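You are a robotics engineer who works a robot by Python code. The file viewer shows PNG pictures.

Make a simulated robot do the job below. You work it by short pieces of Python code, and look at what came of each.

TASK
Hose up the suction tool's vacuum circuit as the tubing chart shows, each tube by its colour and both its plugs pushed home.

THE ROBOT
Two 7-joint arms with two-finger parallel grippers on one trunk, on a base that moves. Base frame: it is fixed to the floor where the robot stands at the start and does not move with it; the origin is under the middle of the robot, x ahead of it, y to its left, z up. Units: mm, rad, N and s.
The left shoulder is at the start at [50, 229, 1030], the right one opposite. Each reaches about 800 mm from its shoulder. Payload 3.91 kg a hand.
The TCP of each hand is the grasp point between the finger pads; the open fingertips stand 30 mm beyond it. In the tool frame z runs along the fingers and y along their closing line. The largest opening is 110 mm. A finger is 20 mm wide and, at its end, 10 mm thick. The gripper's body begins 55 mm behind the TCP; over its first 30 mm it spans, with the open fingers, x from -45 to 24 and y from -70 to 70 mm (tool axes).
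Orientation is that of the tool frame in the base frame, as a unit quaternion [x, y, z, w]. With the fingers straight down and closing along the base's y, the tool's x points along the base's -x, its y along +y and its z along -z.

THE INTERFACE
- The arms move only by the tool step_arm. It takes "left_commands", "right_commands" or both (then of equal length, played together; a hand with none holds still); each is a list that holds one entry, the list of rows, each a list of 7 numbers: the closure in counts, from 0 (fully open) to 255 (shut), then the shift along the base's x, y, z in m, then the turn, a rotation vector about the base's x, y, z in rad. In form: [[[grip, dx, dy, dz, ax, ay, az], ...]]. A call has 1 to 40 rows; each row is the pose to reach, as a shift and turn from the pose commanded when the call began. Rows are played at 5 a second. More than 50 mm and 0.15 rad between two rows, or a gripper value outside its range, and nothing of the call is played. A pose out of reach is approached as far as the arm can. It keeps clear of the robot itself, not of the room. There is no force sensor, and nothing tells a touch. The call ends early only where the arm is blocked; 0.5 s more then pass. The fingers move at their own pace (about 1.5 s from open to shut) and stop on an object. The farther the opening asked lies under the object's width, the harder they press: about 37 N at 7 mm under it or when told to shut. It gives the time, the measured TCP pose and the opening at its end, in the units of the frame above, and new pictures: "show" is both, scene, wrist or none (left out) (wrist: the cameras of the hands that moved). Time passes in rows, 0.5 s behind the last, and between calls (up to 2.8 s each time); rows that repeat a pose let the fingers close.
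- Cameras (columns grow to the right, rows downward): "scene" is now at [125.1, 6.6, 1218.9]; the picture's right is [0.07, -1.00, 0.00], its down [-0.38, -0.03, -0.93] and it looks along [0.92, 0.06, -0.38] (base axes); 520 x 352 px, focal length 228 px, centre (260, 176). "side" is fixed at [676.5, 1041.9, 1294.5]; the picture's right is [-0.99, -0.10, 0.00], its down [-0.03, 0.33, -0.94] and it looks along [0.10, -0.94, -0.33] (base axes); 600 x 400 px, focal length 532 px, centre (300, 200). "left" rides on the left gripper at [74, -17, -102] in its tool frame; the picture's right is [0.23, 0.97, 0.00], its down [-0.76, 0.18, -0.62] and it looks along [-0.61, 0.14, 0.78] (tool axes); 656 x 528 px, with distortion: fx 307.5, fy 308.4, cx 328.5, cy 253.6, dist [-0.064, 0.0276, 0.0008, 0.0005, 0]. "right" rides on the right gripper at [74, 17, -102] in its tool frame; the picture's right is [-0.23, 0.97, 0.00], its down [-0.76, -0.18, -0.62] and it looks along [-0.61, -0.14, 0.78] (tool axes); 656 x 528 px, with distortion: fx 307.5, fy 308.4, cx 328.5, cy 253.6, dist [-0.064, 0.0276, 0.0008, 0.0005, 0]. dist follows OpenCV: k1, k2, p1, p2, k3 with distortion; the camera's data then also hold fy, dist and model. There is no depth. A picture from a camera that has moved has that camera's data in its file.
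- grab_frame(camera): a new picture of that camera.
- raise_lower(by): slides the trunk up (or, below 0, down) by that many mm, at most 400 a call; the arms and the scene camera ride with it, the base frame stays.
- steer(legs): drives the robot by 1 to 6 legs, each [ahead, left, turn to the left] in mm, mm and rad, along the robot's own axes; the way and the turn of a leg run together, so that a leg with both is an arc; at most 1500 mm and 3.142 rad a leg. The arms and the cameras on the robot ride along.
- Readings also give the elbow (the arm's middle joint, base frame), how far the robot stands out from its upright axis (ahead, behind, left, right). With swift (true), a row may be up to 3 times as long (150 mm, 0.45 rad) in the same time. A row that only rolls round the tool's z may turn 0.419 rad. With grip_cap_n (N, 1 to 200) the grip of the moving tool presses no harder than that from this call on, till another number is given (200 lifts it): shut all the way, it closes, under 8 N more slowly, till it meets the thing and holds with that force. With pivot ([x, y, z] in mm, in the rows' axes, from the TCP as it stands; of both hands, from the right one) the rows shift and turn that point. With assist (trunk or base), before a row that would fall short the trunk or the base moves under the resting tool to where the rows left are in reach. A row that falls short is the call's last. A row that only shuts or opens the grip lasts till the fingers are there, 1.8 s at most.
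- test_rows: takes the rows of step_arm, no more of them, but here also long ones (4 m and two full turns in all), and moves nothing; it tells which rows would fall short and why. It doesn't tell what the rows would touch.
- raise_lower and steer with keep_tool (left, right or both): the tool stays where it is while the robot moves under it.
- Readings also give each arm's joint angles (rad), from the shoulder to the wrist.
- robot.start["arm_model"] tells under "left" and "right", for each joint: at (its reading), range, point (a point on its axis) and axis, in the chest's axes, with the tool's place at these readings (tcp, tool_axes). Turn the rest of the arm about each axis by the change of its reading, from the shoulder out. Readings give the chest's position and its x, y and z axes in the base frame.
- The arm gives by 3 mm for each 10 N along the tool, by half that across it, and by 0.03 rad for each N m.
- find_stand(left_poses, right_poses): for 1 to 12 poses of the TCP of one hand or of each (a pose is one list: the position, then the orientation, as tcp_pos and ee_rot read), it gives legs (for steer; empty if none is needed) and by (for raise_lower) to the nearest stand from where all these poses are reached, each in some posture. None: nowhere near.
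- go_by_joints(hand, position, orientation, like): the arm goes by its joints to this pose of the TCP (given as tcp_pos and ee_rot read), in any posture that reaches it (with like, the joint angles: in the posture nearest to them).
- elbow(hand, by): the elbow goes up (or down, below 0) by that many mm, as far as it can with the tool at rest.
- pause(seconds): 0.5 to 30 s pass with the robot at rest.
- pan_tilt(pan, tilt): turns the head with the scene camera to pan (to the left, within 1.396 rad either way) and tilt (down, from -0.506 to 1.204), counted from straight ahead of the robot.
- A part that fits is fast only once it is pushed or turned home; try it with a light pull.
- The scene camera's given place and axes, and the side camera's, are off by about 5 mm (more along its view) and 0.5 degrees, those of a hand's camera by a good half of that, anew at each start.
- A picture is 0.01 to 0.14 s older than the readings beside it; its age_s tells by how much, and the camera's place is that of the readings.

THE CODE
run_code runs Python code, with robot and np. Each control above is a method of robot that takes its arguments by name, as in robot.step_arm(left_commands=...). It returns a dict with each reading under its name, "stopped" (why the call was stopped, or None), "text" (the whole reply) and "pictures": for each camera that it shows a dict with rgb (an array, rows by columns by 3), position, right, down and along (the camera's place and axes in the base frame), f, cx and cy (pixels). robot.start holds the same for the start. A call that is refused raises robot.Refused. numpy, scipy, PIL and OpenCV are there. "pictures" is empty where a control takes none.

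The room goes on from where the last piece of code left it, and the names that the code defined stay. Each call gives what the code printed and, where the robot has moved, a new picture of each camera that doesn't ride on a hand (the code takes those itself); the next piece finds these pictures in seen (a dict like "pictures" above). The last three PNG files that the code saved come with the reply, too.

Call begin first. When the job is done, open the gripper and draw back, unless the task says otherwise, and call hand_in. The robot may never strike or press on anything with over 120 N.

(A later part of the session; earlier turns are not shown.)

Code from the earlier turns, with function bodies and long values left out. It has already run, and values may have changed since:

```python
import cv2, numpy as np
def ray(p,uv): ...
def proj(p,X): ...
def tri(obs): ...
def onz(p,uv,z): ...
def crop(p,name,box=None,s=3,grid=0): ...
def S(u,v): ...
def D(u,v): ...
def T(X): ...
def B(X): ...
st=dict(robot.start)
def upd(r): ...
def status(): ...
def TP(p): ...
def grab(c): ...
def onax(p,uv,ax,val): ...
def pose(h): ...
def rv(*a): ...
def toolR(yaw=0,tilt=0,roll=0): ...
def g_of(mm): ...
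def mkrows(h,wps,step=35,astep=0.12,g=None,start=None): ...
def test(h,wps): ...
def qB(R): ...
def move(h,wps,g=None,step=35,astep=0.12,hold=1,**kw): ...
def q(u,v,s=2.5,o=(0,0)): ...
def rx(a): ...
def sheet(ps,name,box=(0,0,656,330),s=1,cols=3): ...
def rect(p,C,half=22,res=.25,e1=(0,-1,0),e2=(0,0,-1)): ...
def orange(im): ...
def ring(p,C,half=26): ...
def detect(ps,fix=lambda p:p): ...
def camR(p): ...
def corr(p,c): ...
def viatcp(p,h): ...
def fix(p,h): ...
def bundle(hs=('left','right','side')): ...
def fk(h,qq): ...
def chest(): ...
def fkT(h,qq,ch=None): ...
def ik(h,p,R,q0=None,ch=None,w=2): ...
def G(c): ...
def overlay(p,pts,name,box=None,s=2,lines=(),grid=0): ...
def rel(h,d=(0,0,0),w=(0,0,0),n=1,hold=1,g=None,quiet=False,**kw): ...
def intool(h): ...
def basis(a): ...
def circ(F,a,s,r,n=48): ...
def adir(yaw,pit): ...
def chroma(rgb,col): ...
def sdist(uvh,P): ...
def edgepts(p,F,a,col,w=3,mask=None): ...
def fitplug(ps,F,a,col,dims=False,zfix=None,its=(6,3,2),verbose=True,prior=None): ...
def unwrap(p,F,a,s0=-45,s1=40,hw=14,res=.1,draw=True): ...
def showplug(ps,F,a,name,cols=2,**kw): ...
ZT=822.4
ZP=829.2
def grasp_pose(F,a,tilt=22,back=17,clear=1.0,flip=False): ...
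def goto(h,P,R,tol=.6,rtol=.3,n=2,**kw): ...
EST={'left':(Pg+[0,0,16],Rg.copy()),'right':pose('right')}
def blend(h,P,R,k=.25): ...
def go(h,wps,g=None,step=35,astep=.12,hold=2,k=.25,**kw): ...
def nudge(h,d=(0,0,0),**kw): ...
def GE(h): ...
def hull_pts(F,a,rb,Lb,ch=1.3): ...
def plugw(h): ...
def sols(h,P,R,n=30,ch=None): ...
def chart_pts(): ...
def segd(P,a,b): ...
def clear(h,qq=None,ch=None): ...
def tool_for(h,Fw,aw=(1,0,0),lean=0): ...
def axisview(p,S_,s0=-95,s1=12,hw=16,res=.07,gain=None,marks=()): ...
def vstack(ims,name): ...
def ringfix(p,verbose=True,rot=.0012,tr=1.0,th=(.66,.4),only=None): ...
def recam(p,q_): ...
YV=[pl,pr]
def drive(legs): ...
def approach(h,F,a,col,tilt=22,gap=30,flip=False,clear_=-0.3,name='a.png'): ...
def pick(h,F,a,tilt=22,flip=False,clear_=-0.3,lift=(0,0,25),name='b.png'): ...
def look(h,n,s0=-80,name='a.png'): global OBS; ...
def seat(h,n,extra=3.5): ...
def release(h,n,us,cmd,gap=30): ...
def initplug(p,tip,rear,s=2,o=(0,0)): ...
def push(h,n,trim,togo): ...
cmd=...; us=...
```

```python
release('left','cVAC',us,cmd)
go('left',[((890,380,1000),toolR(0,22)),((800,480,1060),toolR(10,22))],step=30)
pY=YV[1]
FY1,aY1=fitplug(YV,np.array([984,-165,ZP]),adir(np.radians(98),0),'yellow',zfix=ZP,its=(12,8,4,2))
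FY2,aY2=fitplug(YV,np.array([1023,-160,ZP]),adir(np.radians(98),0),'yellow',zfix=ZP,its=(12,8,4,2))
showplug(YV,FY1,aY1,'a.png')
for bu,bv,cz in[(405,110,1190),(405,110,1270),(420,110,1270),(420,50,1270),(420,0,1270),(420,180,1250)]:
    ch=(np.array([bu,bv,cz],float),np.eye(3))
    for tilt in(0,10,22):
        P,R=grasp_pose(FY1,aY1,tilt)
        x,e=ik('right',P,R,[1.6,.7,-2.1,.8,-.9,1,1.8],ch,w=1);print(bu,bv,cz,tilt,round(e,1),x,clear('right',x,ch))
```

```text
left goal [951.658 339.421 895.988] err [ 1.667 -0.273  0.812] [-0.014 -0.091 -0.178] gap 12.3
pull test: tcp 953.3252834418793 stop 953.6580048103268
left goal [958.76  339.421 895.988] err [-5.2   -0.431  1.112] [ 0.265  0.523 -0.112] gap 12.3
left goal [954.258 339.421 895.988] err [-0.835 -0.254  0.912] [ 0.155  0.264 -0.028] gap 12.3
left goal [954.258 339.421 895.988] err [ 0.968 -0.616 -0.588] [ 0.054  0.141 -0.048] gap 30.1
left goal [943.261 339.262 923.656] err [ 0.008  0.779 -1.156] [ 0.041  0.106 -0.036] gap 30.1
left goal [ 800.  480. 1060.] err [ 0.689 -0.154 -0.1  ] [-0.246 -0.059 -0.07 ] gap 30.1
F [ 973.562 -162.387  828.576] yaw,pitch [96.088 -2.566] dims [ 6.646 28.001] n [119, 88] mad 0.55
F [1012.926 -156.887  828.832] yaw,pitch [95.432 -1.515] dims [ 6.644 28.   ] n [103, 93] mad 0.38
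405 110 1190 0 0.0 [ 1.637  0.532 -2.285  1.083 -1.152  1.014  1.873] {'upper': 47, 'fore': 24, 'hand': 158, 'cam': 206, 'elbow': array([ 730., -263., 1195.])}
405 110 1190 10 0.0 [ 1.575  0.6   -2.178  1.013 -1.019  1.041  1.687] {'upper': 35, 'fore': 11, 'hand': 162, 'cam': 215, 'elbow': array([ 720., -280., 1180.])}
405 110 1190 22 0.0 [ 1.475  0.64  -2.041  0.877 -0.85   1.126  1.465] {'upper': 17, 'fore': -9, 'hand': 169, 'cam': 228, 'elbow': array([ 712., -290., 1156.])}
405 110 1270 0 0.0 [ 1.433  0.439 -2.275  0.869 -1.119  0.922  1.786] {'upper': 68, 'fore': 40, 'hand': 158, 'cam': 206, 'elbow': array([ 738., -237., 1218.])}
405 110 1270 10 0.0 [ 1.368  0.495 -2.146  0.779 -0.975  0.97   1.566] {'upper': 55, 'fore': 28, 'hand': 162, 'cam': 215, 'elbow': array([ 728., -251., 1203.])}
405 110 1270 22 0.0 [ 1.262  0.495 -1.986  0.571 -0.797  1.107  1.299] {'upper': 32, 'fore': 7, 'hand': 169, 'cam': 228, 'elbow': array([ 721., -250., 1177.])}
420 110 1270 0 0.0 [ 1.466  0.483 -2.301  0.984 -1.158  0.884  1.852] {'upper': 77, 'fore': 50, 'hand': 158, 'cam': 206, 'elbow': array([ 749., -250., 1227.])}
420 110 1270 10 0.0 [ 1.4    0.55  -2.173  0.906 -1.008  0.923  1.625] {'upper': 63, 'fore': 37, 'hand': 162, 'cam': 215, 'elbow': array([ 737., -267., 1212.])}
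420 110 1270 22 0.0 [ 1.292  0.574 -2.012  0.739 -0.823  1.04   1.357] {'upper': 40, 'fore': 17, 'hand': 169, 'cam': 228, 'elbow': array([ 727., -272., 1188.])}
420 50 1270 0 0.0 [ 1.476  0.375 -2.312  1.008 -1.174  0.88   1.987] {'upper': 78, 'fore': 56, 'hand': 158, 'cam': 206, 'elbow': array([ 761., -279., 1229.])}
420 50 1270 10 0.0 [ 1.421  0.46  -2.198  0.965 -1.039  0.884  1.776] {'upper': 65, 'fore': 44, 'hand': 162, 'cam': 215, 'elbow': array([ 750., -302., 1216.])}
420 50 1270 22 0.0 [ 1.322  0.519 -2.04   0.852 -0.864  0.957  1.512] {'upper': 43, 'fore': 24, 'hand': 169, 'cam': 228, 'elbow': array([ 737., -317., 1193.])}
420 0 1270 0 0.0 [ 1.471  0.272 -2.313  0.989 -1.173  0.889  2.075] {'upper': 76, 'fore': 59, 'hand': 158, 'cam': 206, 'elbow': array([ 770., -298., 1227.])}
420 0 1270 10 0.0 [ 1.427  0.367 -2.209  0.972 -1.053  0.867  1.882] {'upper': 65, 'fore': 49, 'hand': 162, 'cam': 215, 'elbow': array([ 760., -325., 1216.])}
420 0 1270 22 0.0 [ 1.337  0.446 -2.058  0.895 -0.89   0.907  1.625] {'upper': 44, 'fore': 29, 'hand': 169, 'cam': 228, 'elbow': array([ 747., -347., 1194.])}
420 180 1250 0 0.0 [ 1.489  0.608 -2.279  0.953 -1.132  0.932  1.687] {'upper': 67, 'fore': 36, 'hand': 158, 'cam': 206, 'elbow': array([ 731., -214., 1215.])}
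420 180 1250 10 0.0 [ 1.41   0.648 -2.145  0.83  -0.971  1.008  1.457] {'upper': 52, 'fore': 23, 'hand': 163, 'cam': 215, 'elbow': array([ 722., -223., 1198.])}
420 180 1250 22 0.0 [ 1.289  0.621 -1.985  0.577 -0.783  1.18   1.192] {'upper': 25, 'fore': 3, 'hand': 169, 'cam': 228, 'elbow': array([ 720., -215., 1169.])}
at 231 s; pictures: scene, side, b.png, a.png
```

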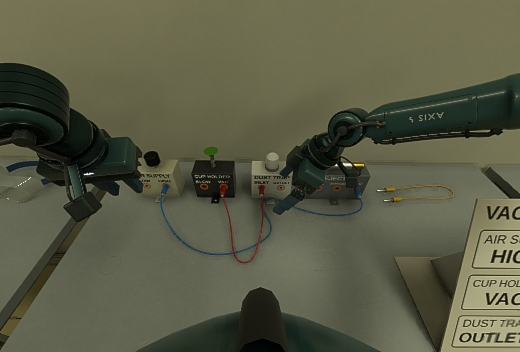

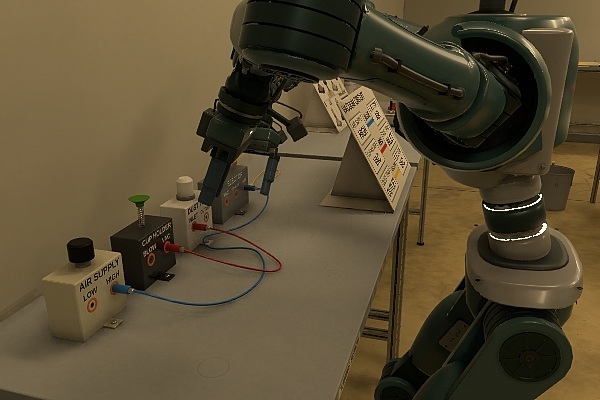

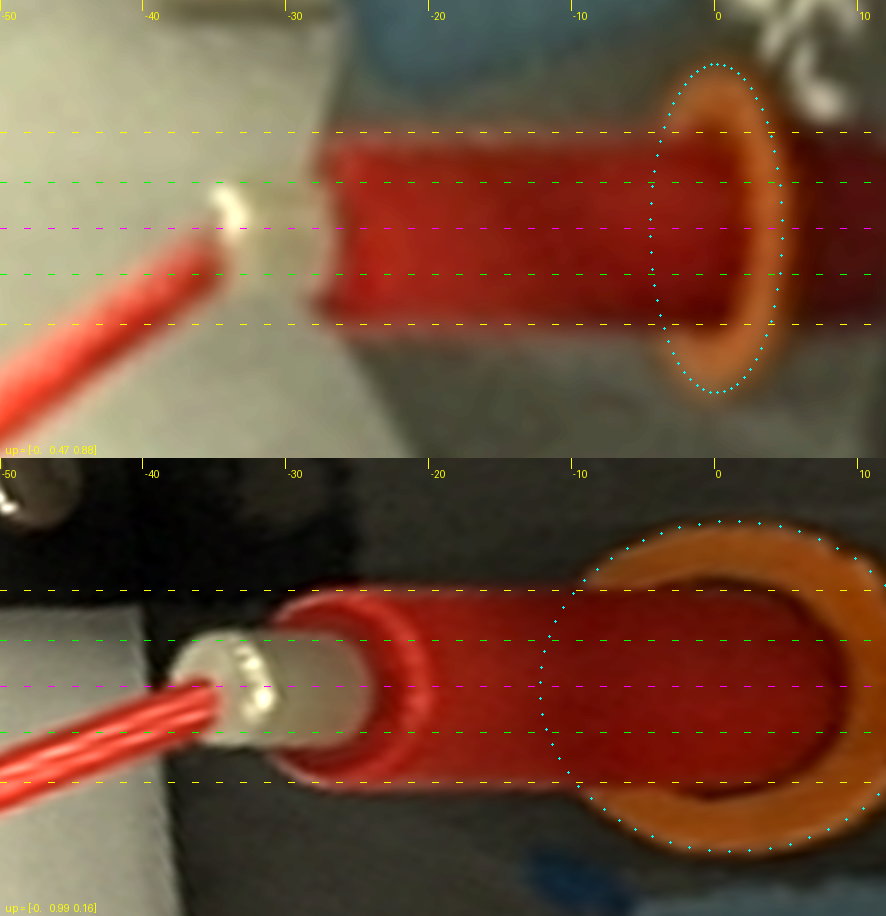

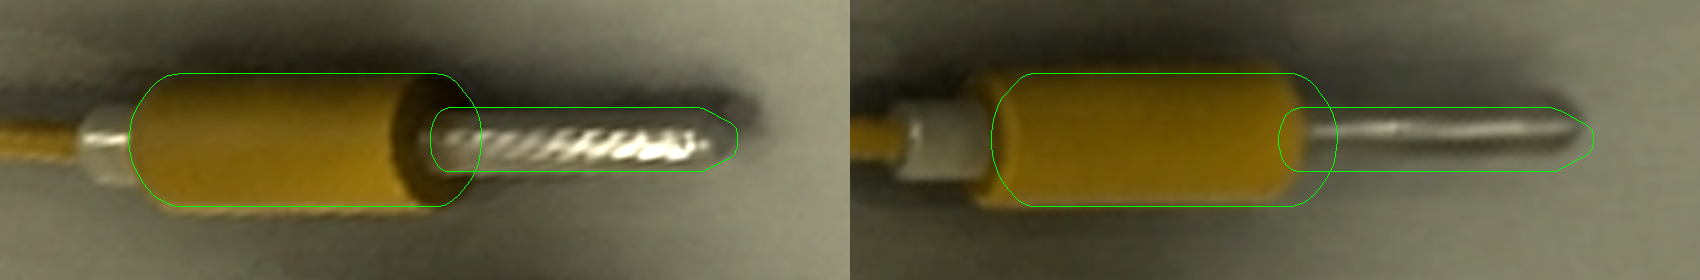

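```python
go('right',((900,80,1040),toolR(90,10)),step=25)
upd(robot.raise_lower(by=1272-st['chest position'][2]))
drive([[15,-160,0]])
P,R=grasp_pose(FY1,aY1,0)
wps=[((960,-150,1020),toolR(96,0)),(P+[0,0,90],R),(P+[0,0,22],R),(P,R)]
test('right',wps)
go('right',wps[:2],step=25,g=g_of(30),k=.4);print(clear('right'))
c1=GE('right');crop(c1,'a.png',(0,0,656,330),2,50);status()
```

```text
right goal [ 900.   80. 1040.] err [ 2.614 -0.245 -0.6  ] [-0.069  0.161 -0.2  ] gap 109.9
t 236.2 base(table) [424.397  75.487] 0.002 chest z 1272.7 out [563.0, 295.0, 557.0, 466.0]
left tcp [ 816.973  316.85  1142.4  ] gap 30.1 elbow [ 607.872  569.514 1367.7  ] q [2.262, 1.059, -2.149, 2.334, -1.691, 1.306, -1.728]
right tcp [ 917.742  -83.058 1123.3  ] gap 109.9 elbow [ 708.317 -313.276 1396.1  ] q [2.103, 0.602, -2.21, 1.637, -1.007, 1.133, 2.353]
every row is in reach
right goal [ 975.12  -176.987  943.4  ] err [ 0.769 -2.63   0.6  ] [ 0.208 -0.296 -0.002] gap 30.4
{'upper': 125, 'fore': 101, 'hand': 157, 'cam': 177, 'elbow': array([ 744., -308., 1276.])}
t 238.7 base(table) [424.436  75.291] 0.002 chest z 1273.1 out [609.0, 295.0, 557.0, 458.0]
left tcp [ 816.738  317.008 1142.2  ] gap 30.1 elbow [ 612.059  567.375 1368.3  ] q [2.262, 1.059, -2.15, 2.335, -1.693, 1.304, -1.728]
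right tcp [ 975.889 -179.617  944.   ] gap 30.4 elbow [ 740.844 -307.14  1275.8  ] q [1.621, 0.579, -2.155, 1.237, -1.326, 1.059, 2.046]
at 239 s; pictures: scene, side, a.png
```

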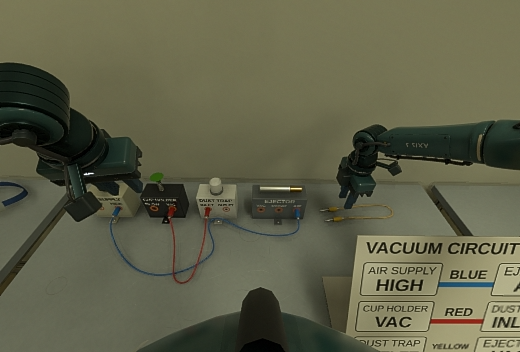

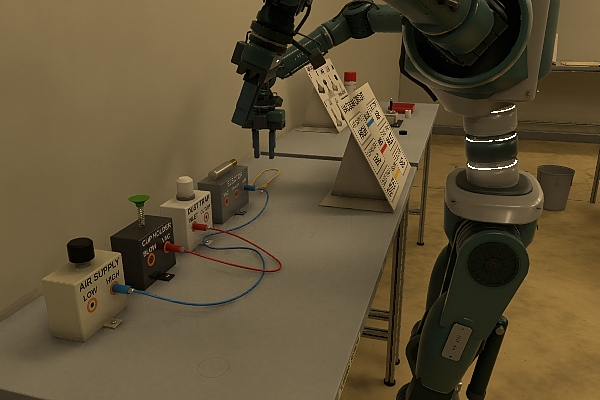

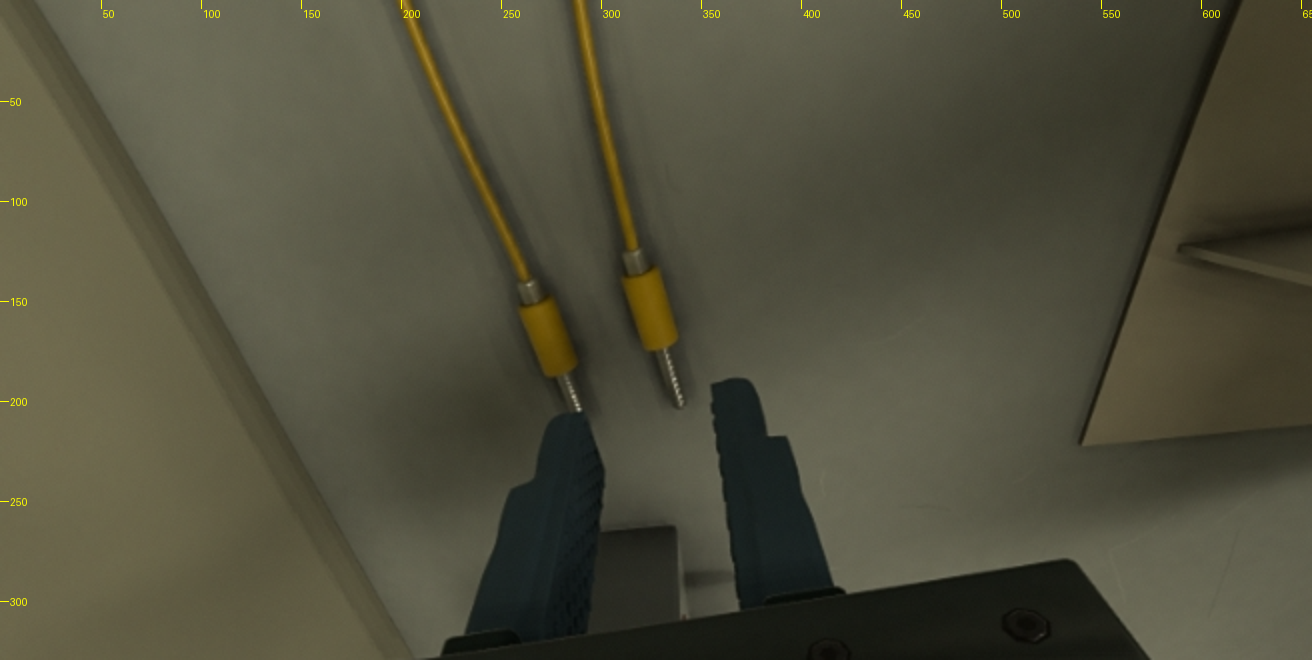

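```python
F1,a1=fitplug([c1],FY1,aY1,'yellow',zfix=ZP);a1[2]=0;a1/=np.linalg.norm(a1)
F,a=approach('right',F1,a1,'yellow',tilt=0,clear_=0.5);print(clear('right'))
d=F-F1
if np.linalg.norm(d)<5 and clear('right')['fore']>45:
    pick('right',(F+F1)/2,(a+a1)/np.linalg.norm(a+a1),tilt=0,clear_=0.5,lift=(-10,5,40))
status()
```

```text
F [ 974.361 -163.829  828.915] yaw,pitch [99.27  -1.094] dims [ 6.655 27.999] n [105] mad 0.14
right goal [ 976.729 -178.337  874.9  ] err [-0.694  0.582  0.2  ] [ 0.29   0.217 -0.023] gap 30.4
F [ 974.713 -165.915  829.109] yaw,pitch [99.265 -0.384] dims [ 6.656 28.001] n [126] mad 0.2
{'upper': 80, 'fore': 59, 'hand': 159, 'cam': 202, 'elbow': array([ 752., -288., 1231.])}
right goal [ 976.904 -179.38   852.9  ] err [-0.874  0.606  0.4  ] [ 0.     0.    -0.021] gap 30.4
right goal [ 976.686 -179.229  853.   ] err [-0.675  0.553  0.4  ] [-0.16  -0.029 -0.015] gap 12.4
right goal [ 966.517 -174.091  893.1  ] err [-0.959 -0.612  0.7  ] [-0.12  -0.021 -0.012] gap 12.4
(array([-14.515,   0.   ,  23.8  ]), array([-1.,  0.,  0.]))
t 244.8 base(table) [424.436  75.291] 0.002 chest z 1273.1 out [601.0, 295.0, 557.0, 450.0]
left tcp [ 816.953  316.948 1142.3  ] gap 30.1 elbow [ 612.059  567.375 1368.3  ] q [2.262, 1.059, -2.15, 2.334, -1.693, 1.304, -1.728]
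right tcp [ 965.558 -174.703  893.8  ] gap 12.4 elbow [ 747.075 -296.247 1245.1  ] q [1.515, 0.548, -2.157, 1.192, -1.368, 0.984, 2.007]
at 245 s; pictures: scene, side, a.png, b.png
```

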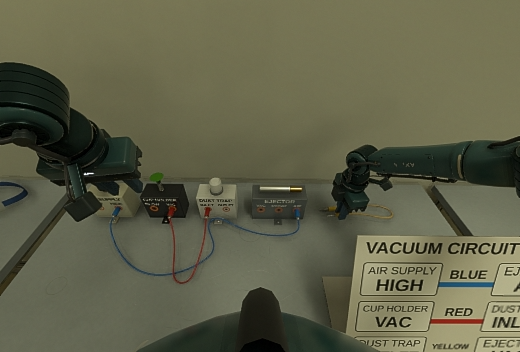

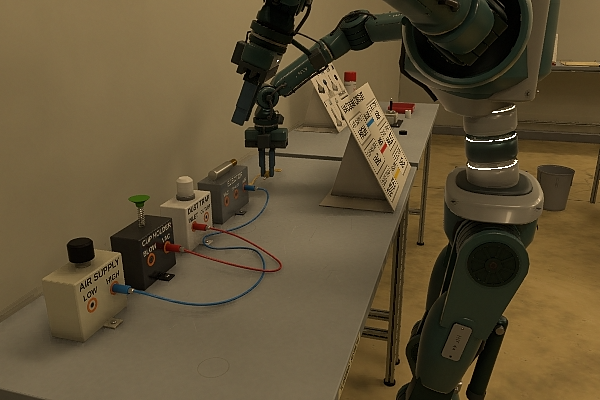

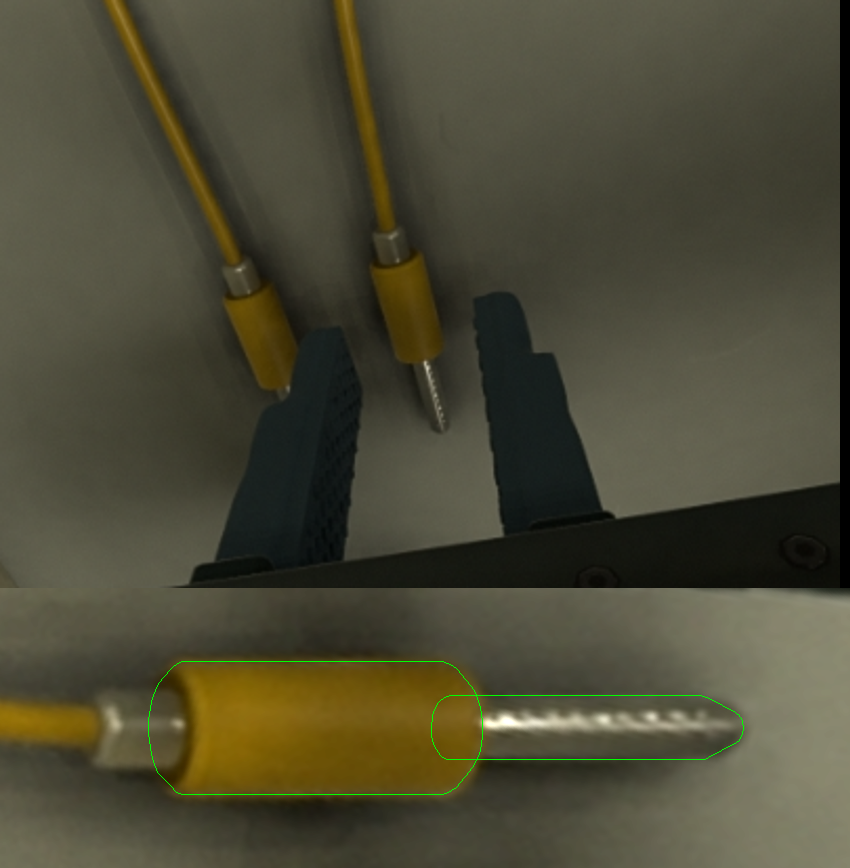

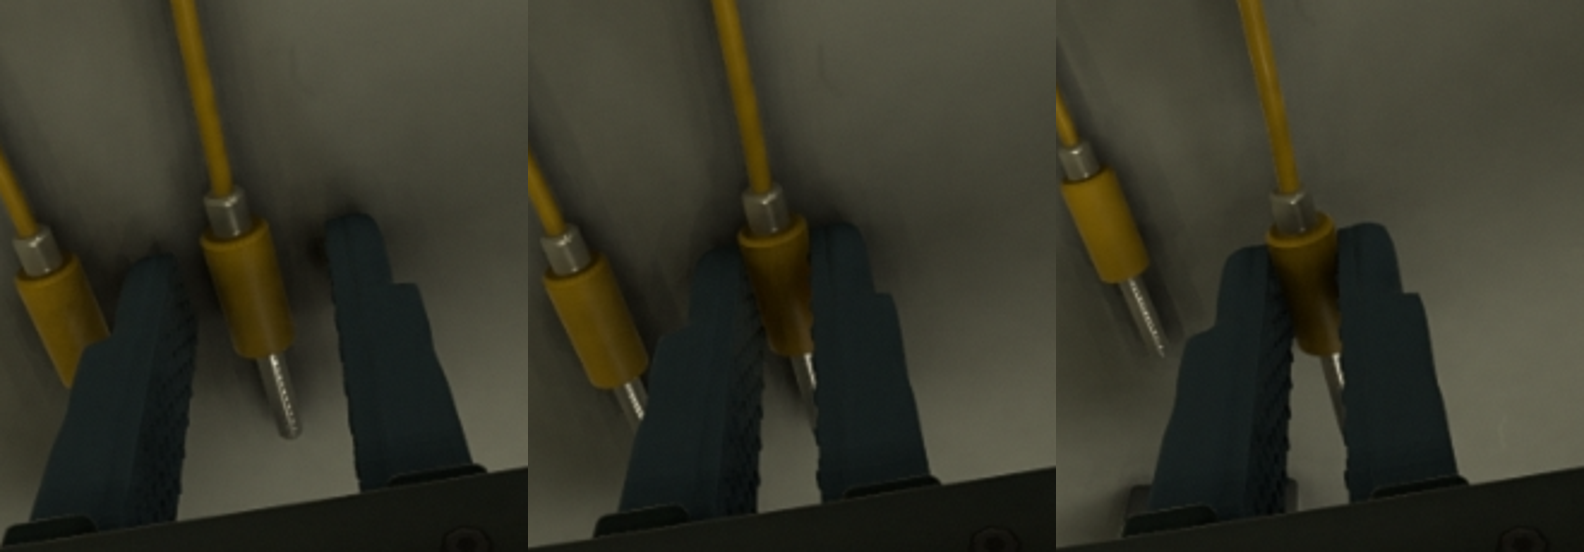

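```python
def simpath(h,wps,ch=None,q0=None):
    x=np.array(st[h+'_joint angles']) if q0 is None else q0
    for P,R in wps:
        x,e=ik(h,P,R,x,ch,w=1);print(np.round(P),round(e,1),x.round(2),clear(h,x,ch))
for tgt in[(800,60),(800,110),(820,90)]:
    simpath('right',[((910,-130,920),toolR(100,0)),((860,-20,920),toolR(100,0)),((*tgt,900),toolR(100,0)),((*tgt,853),toolR(100,0))]);print()
```

```text
[ 910 -130  920] 0.0 [ 1.63  0.6  -2.2   1.55 -1.5   0.98  2.31] {'upper': 127, 'fore': 70, 'hand': 90, 'cam': 123, 'elbow': array([ 741., -314., 1277.])}
[860 -20 920] 0.0 [ 1.62  0.38 -2.18  1.68 -1.58  0.98  2.68] {'upper': 125, 'fore': 50, 'hand': 64, 'cam': 78, 'elbow': array([ 770., -253., 1277.])}
[800  60 900] 0.0 [ 1.5   0.2  -2.1   1.72 -1.73  1.05  2.97] {'upper': 93, 'fore': 34, 'hand': 96, 'cam': 68, 'elbow': array([ 781., -199., 1242.])}
[800  60 853] 0.0 [ 1.41  0.17 -2.14  1.61 -1.79  0.99  2.96] {'upper': 63, 'fore': 5, 'hand': 101, 'cam': 85, 'elbow': array([ 778., -188., 1212.])}

[ 910 -130  920] 0.0 [ 1.63  0.6  -2.2   1.55 -1.5   0.98  2.31] {'upper': 127, 'fore': 70, 'hand': 90, 'cam': 123, 'elbow': array([ 741., -314., 1277.])}
[860 -20 920] 0.0 [ 1.62  0.38 -2.18  1.68 -1.58  0.98  2.68] {'upper': 125, 'fore': 50, 'hand': 64, 'cam': 78, 'elbow': array([ 770., -253., 1277.])}
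[800 110 900] 0.0 [ 1.42  0.09 -2.    1.59 -1.74  1.14  2.97] {'upper': 71, 'fore': 42, 'hand': 145, 'cam': 108, 'elbow': array([ 782., -161., 1219.])}
[800 110 853] 0.0 [ 1.33  0.05 -2.05  1.49 -1.8   1.07  2.95] {'upper': 41, 'fore': 13, 'hand': 148, 'cam': 121, 'elbow': array([ 775., -151., 1190.])}

[ 910 -130  920] 0.0 [ 1.63  0.6  -2.2   1.55 -1.5   0.98  2.31] {'upper': 127, 'fore': 70, 'hand': 90, 'cam': 123, 'elbow': array([ 741., -314., 1277.])}
[860 -20 920] 0.0 [ 1.62  0.38 -2.18  1.68 -1.58  0.98  2.68] {'upper': 125, 'fore': 50, 'hand': 64, 'cam': 78, 'elbow': array([ 770., -253., 1277.])}
[820  90 900] 0.0 [ 1.54  0.08 -2.13  1.57 -1.61  1.01  2.91] {'upper': 102, 'fore': 57, 'hand': 131, 'cam': 101, 'elbow': array([ 786., -161., 1251.])}
[820  90 853] 0.0 [ 1.43  0.05 -2.18  1.47 -1.66  0.95  2.89] {'upper': 71, 'fore': 30, 'hand': 135, 'cam': 118, 'elbow': array([ 782., -150., 1220.])}
at 245 s; pictures: none, as the robot has not moved
```

```python
ch=(np.array([424,225,1273.]),np.eye(3))
simpath('right',[((870,60,935),toolR(100,0)),((800,80,900),toolR(100,0)),((795,80,853),toolR(100,0))],ch)
go('right',[((930,-160,930),toolR(100,0)),((870,-95,935),toolR(100,0))],step=15);print(clear('right'))
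drive([[0,150,0]]);print(clear('right'))
crop(G('scene'),'a.png',(220,150,480,300),5)
```

```text
[870  60 935] 0.0 [ 1.67  0.57 -2.19  1.72 -1.57  1.    2.52] {'upper': 137, 'fore': 83, 'hand': 128, 'cam': 102, 'elbow': array([ 743., -158., 1288.])}
[800  80 900] 0.0 [ 1.6   0.56 -2.24  1.92 -1.8   0.95  2.82] {'upper': 117, 'fore': 54, 'hand': 116, 'cam': 83, 'elbow': array([ 745., -156., 1267.])}
[795  80 853] 0.0 [ 1.49  0.52 -2.27  1.83 -1.89  0.89  2.85] {'upper': 86, 'fore': 27, 'hand': 118, 'cam': 95, 'elbow': array([ 748., -145., 1237.])}
right goal [870. -95. 935.] err [-1.077 -1.037 -0.2  ] [-0.13  -0.189  0.219] gap 12.4
{'upper': 131, 'fore': 54, 'hand': 48, 'cam': 79, 'elbow': array([ 738., -314., 1281.])}
t 249.1 base(table) [422.574 223.879] 0.004 chest z 1273.8 out [504.0, 295.0, 558.0, 464.0]
left tcp [ 816.289  465.668 1142.3  ] gap 30.1 elbow [ 607.569  715.859 1370.1  ] q [2.258, 1.059, -2.152, 2.335, -1.698, 1.3, -1.726]
right tcp [869.011  54.052 934.4  ] gap 12.4 elbow [ 737.844 -166.822 1282.1  ] q [1.642, 0.607, -2.159, 1.733, -1.606, 1.021, 2.513]
{'upper': 132, 'fore': 76, 'hand': 122, 'cam': 98, 'elbow': array([ 738., -166., 1282.])}
at 249 s; pictures: scene, side, a.png
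```

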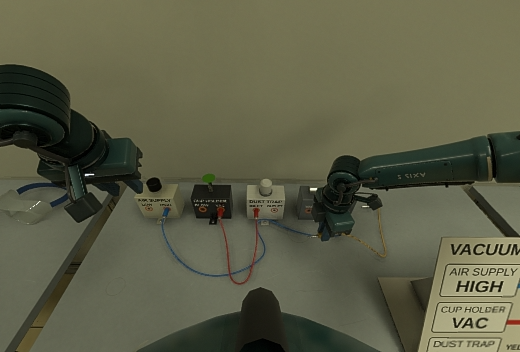

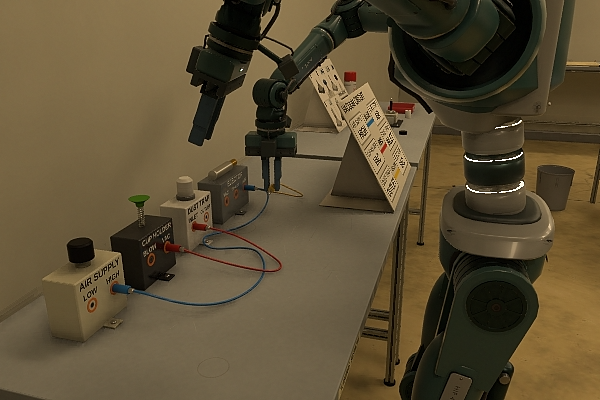

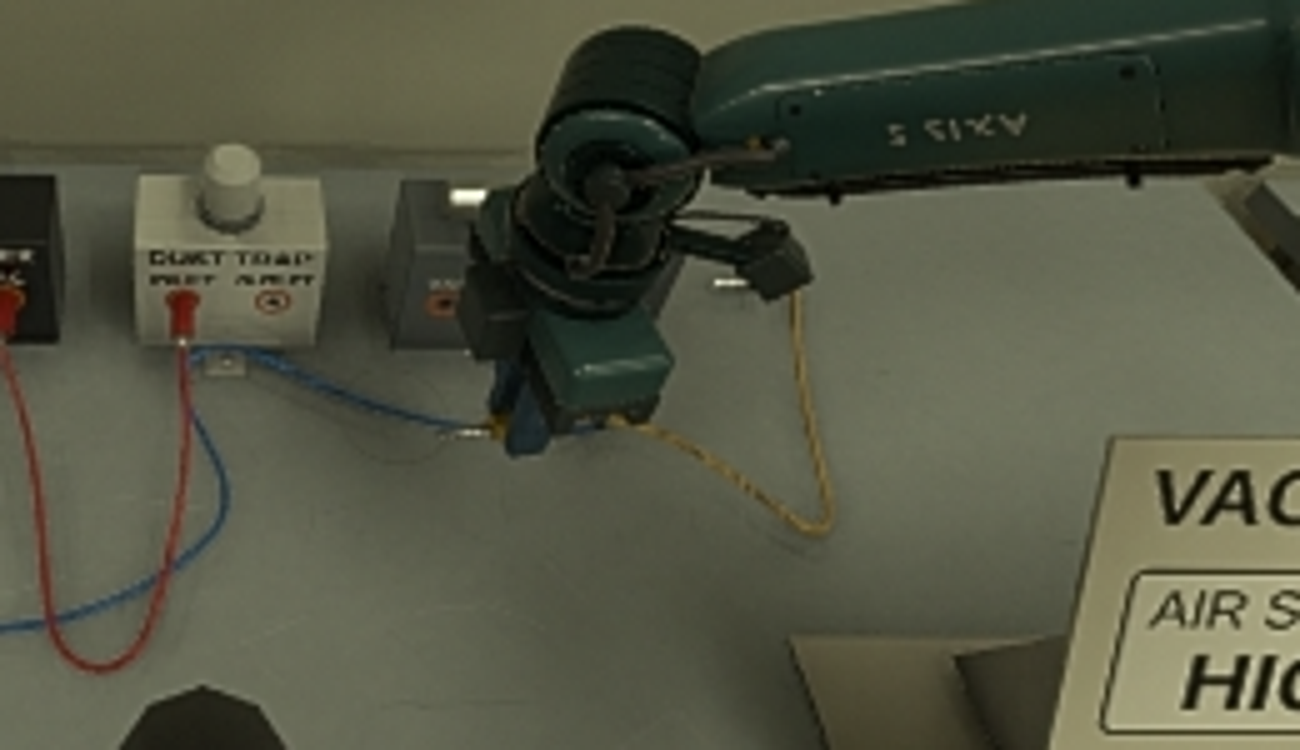

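```python
go('right',((840,10,935),toolR(100,0)),step=15);print(clear('right'))
drive([[0,80,0]])
wps=[((795,90,900),toolR(98,0)),((795,90,853.5),toolR(98,0))]
simpath('right',wps);test('right',wps)
go('right',wps[:1],step=15);print(clear('right'))
crop(G('side'),'a.png',(200,20,450,300),3.5)
```

```text
right goal [840.  10. 935.] err [-0.375  2.462  0.3  ] [-0.065 -0.094  0.219] gap 12.4
{'upper': 133, 'fore': 47, 'hand': 70, 'cam': 56, 'elbow': array([ 705., -211., 1277.])}
t 252.4 base(table) [427.05  304.933] -0.004 chest z 1273.4 out [475.0, 295.0, 558.0, 509.0]
left tcp [ 816.286  545.136 1142.3  ] gap 30.1 elbow [ 611.183  797.152 1369.5  ] q [2.258, 1.058, -2.152, 2.335, -1.698, 1.302, -1.724]
right tcp [838.793  90.952 934.5  ] gap 12.4 elbow [ 706.822 -129.976 1277.2  ] q [1.635, 0.787, -2.154, 1.871, -1.698, 1.044, 2.499]
[795  90 900] 0.0 [ 1.56  0.82 -2.2   1.97 -1.86  0.99  2.68] {'upper': 117, 'fore': 57, 'hand': 124, 'cam': 88, 'elbow': array([ 697., -139., 1259.])}
[795.  90. 854.] 0.0 [ 1.45  0.76 -2.22  1.87 -1.93  0.91  2.69] {'upper': 90, 'fore': 34, 'hand': 128, 'cam': 101, 'elbow': array([ 706., -126., 1233.])}
every row is in reach
right goal [795.  90. 900.] err [ 1.323 -1.213  1.2  ] [ 0.027 -0.16  -0.049] gap 12.4
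{'upper': 111, 'fore': 53, 'hand': 124, 'cam': 87, 'elbow': array([ 692., -143., 1250.])}
at 254 s; pictures: scene, side, a.png
```

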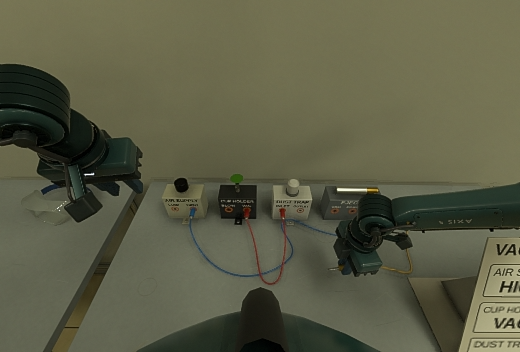

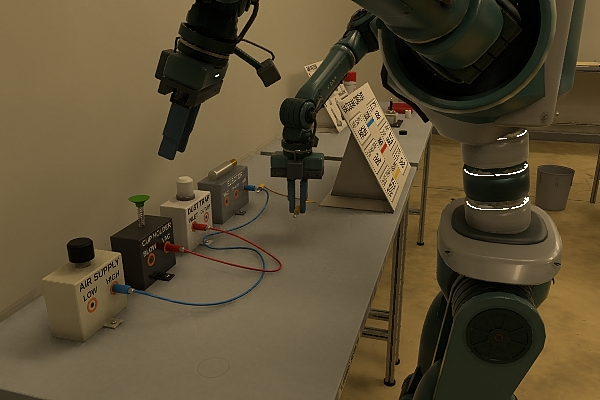

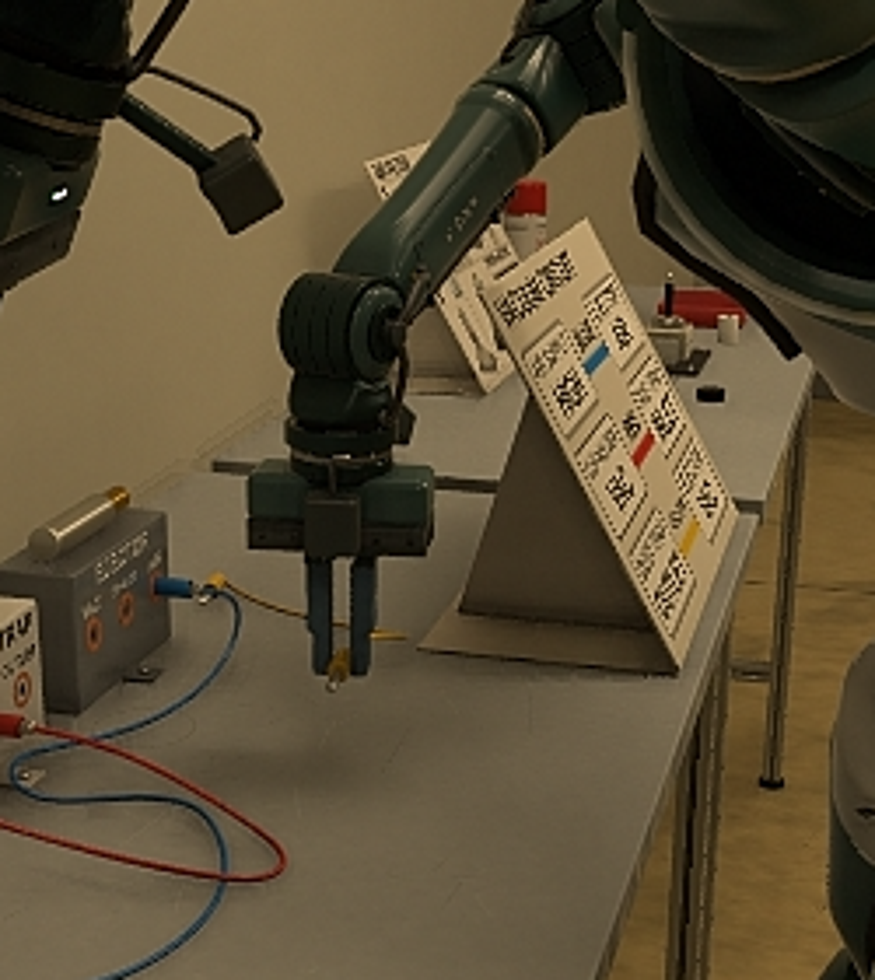

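```python
go('right',[((800,100,870),toolR(98,0)),((800,100,853.2),toolR(98,0))],step=8);print(clear('right'))
nudge('right',g=g_of(30),hold=1)
go('right',[((800,100,900),None),((850,100,990),None)],step=20);print(clear('right'))
crop(GE('right'),'a.png',(0,0,656,330),2)
crop(G('scene'),'b.png',(260,150,520,320),4)
```

```text
right goal [800.  100.  853.2] err [-0.561  0.5    0.4  ] [-0.067 -0.093 -0.049] gap 12.4
{'upper': 74, 'fore': 29, 'hand': 139, 'cam': 111, 'elbow': array([ 701., -127., 1214.])}
right goal [799.86  100.125 853.3  ] err [-0.284  0.198  0.1  ] [-0.05  -0.07  -0.037] gap 30.5
right goal [850. 100. 990.] err [ 1.703 -0.011 -0.7  ] [ 0.229  0.321 -0.028] gap 30.5
{'upper': 134, 'fore': 105, 'hand': 153, 'cam': 110, 'elbow': array([ 697., -139., 1277.])}
at 259 s; pictures: scene, side, a.png, b.png
```

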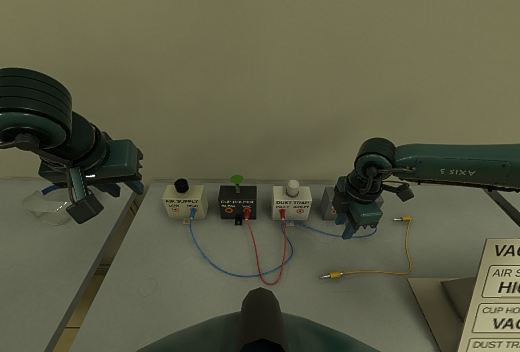

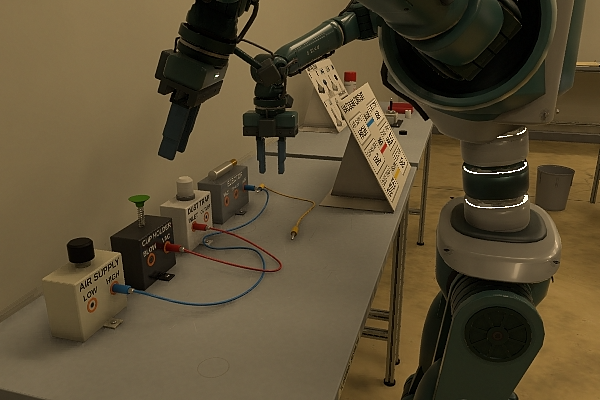

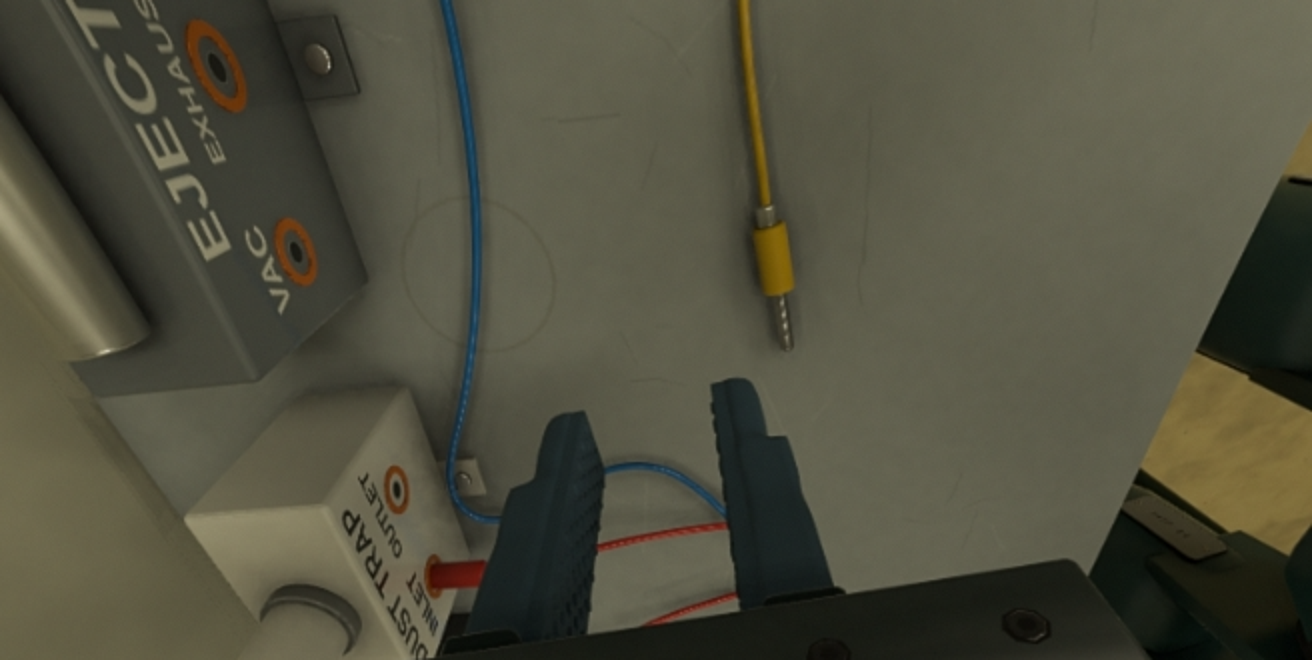

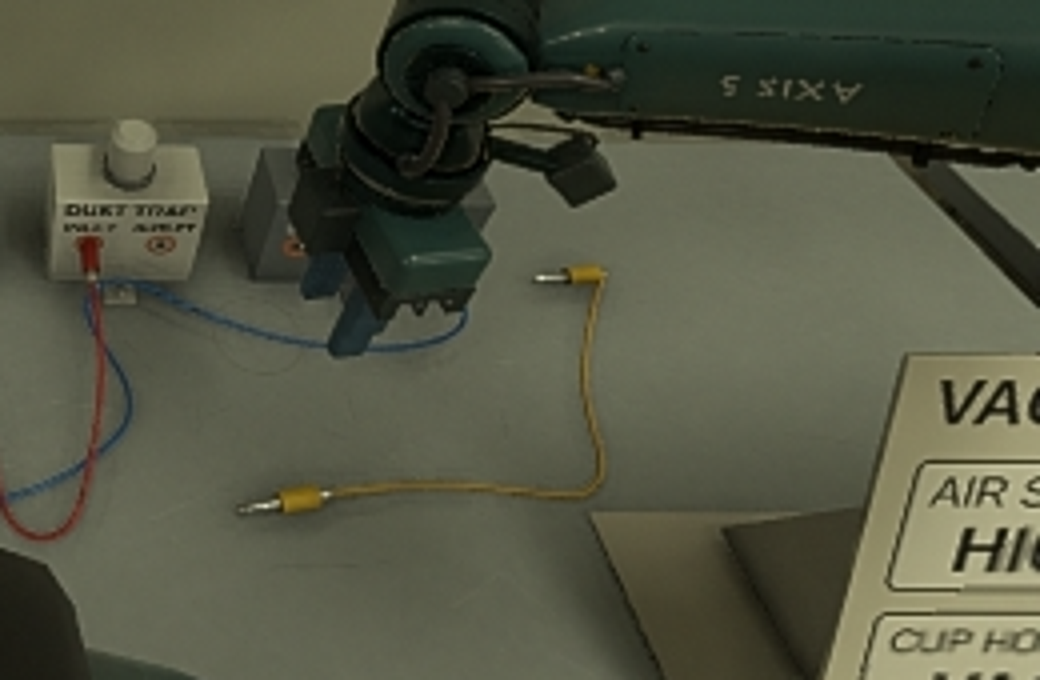

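```python
go('right',((950,70,1040),toolR(98,0)),step=25)
drive([[0,-230,0]]);print(clear('right'))
go('right',((985,-175,945),toolR(98,0)),step=20,k=.4);print(clear('right'))
c1=GE('right');crop(c1,'a.png',(0,0,656,330),2,50)
```

```text
right goal [ 950.   70. 1040.] err [1.952 0.728 1.   ] [0.106 0.346 0.113] gap 30.5
t 263.0 base(table) [424.436  79.468] 0.001 chest z 1271.1 out [587.0, 295.0, 557.0, 487.0]
left tcp [ 815.867  319.386 1143.4  ] gap 30.1 elbow [ 609.653  568.74  1369.4  ] q [2.264, 1.058, -2.149, 2.334, -1.691, 1.306, -1.728]
right tcp [ 952.082 -155.221 1040.1  ] gap 30.5 elbow [ 721.587 -334.836 1294.9  ] q [1.681, 0.71, -1.871, 1.463, -1.457, 1.356, 2.159]
{'upper': 144, 'fore': 135, 'hand': 134, 'cam': 165, 'elbow': array([ 722., -338., 1292.])}
right goal [ 985. -175.  945.] err [ 1.638 -0.179  0.2  ] [0.2   0.28  0.113] gap 30.5
{'upper': 91, 'fore': 81, 'hand': 165, 'cam': 188, 'elbow': array([ 738., -309., 1241.])}
at 265 s; pictures: scene, side, a.png
```

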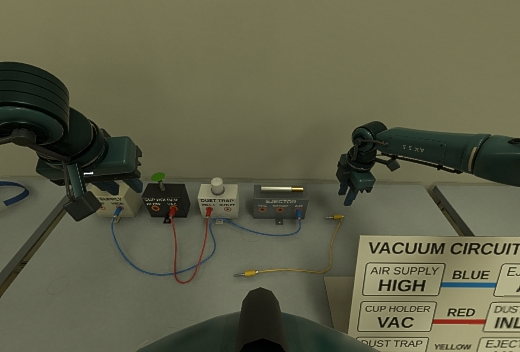

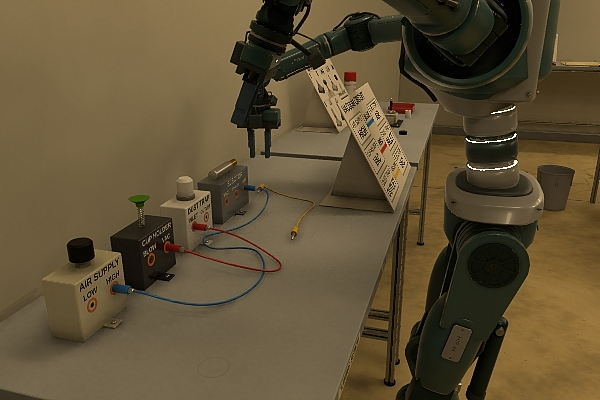

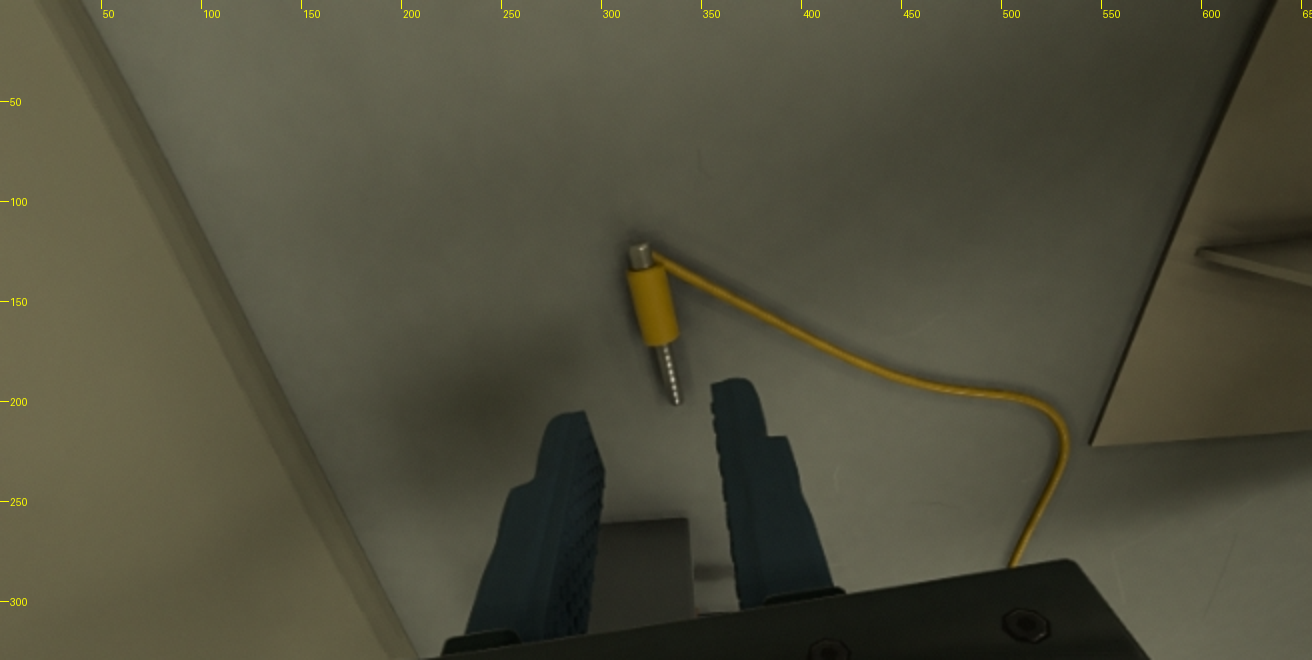

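```python
F1,a1=fitplug([c1],*initplug(c1,(677,403),(639,244)),'yellow',zfix=ZP);a1[2]=0;a1/=np.linalg.norm(a1)
Pg,Rg=grasp_pose(F1,a1,0,back=9.3,clear=.5)
go('right',(Pg+[0,0,18],Rg),step=20,g=g_of(24),k=.4);print(clear('right'))
c=GE('right');F,a=fitplug([c],F1,a1,'yellow',zfix=ZP);a[2]=0;a/=np.linalg.norm(a)
def foot(P,R,gap): return [[np.r_[(P+R@np.array([x,s*y,0]))[:2],ZT] for x,y in((-10,gap/2),(10,gap/2),(10,gap/2+10),(-10,gap/2+10),(-10,gap/2))] for s in(1,-1)]
Pg,Rg=grasp_pose(F,a,0,back=9.3,clear=.5)
overlay(c,[],'a.png',(230,120,450,320),4.5,lines=foot(Pg,Rg,24))
```

```text
len 63.874209632000465
F [ 983.331 -162.036  828.925] yaw,pitch [98.024 -1.056] dims [ 6.654 28.   ] n [102] mad 0.14
right goal [ 984.308 -168.968  870.9  ] err [0.246 0.82  0.1  ] [-0.066 -0.093  0.089] gap 23.8
{'upper': 50, 'fore': 37, 'hand': 163, 'cam': 207, 'elbow': array([ 743., -286., 1200.])}
F [ 983.682 -162.689  829.057] yaw,pitch [98.103 -0.583] dims [ 6.66  28.001] n [118] mad 0.22
at 266 s; pictures: scene, side, a.png
```

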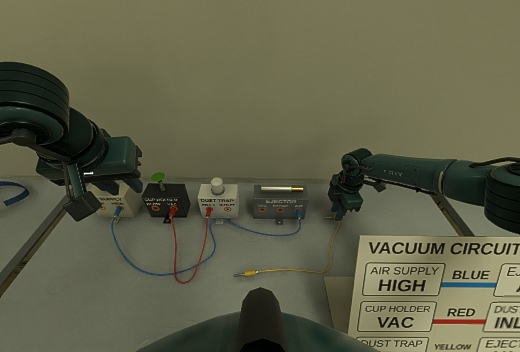

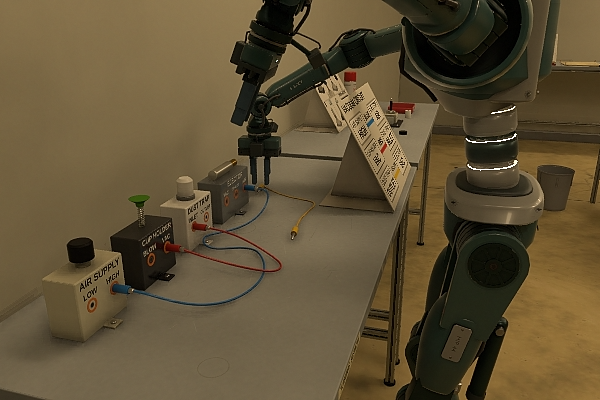

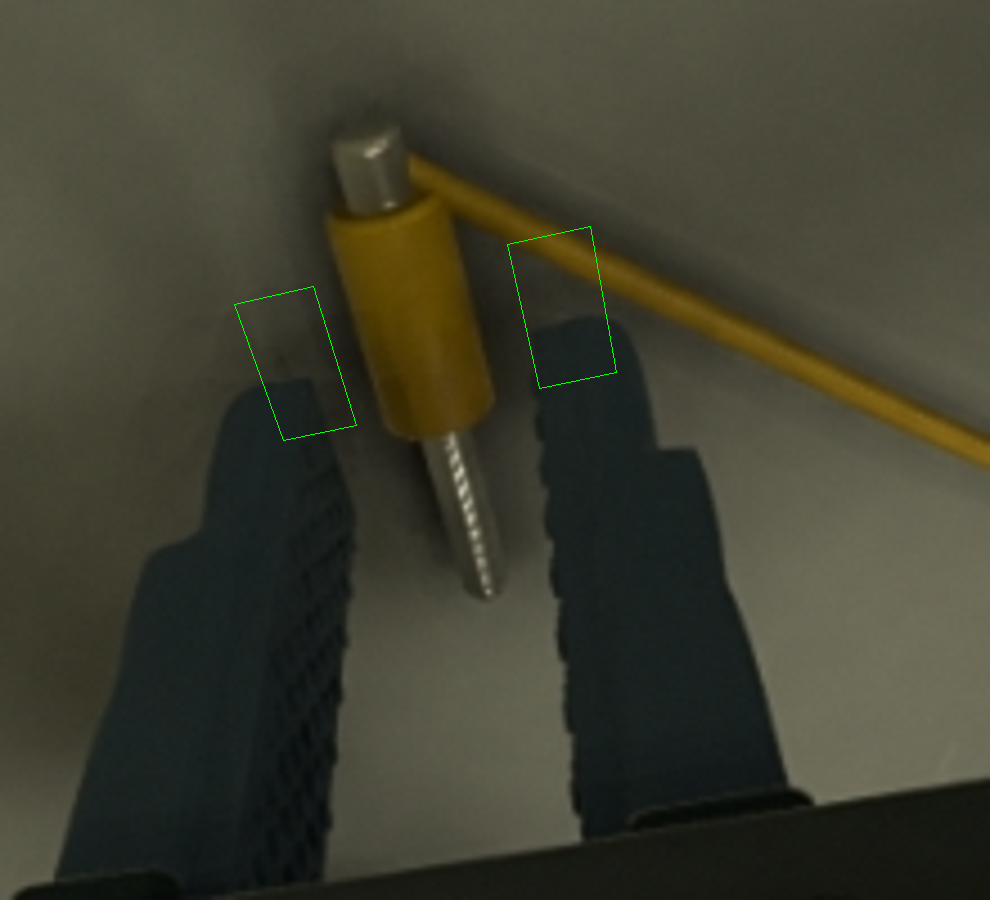

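```python
upd(robot.elbow(hand='right',by=35));print(clear('right'),pose('right')[0]-EST['right'][0])
EST['right']=((pose('right')[0]+EST['right'][0])/2,EST['right'][1])
Pg,Rg=grasp_pose(F,a,0,back=5.3,clear=.5)
go('right',[(Pg+[1.5,0,12],Rg),(Pg+[1.5,0,0],Rg)],step=5);print(clear('right'))
c0=GE('right')
nudge('right',(-1,0,0),g=255,hold=3);c1=GE('right')
nudge('right',(-10,0,45),step=8);c2=GE('right')
sheet([c0,c1,c2],'b.png',(220,100,440,330),2.4,3)
```

```text
{'upper': 82, 'fore': 62, 'hand': 163, 'cam': 207, 'elbow': array([ 757., -270., 1233.])} [0.265 0.413 0.36 ]
right goal [ 985.605 -165.659  852.9  ] err [-1.411 -0.114  1.1  ] [-0.066 -0.093  0.01 ] gap 23.8
{'upper': 64, 'fore': 47, 'hand': 167, 'cam': 216, 'elbow': array([ 757., -263., 1214.])}
right goal [ 984.252 -165.687  853.175] err [ 0.471 -0.186 -0.075] [-0.023 -0.23   0.007] gap 12.3
right goal [ 974.369 -165.734  898.156] err [-0.161 -0.559 -0.356] [-0.044 -0.013  0.005] gap 12.3
at 271 s; pictures: scene, side, b.png
```

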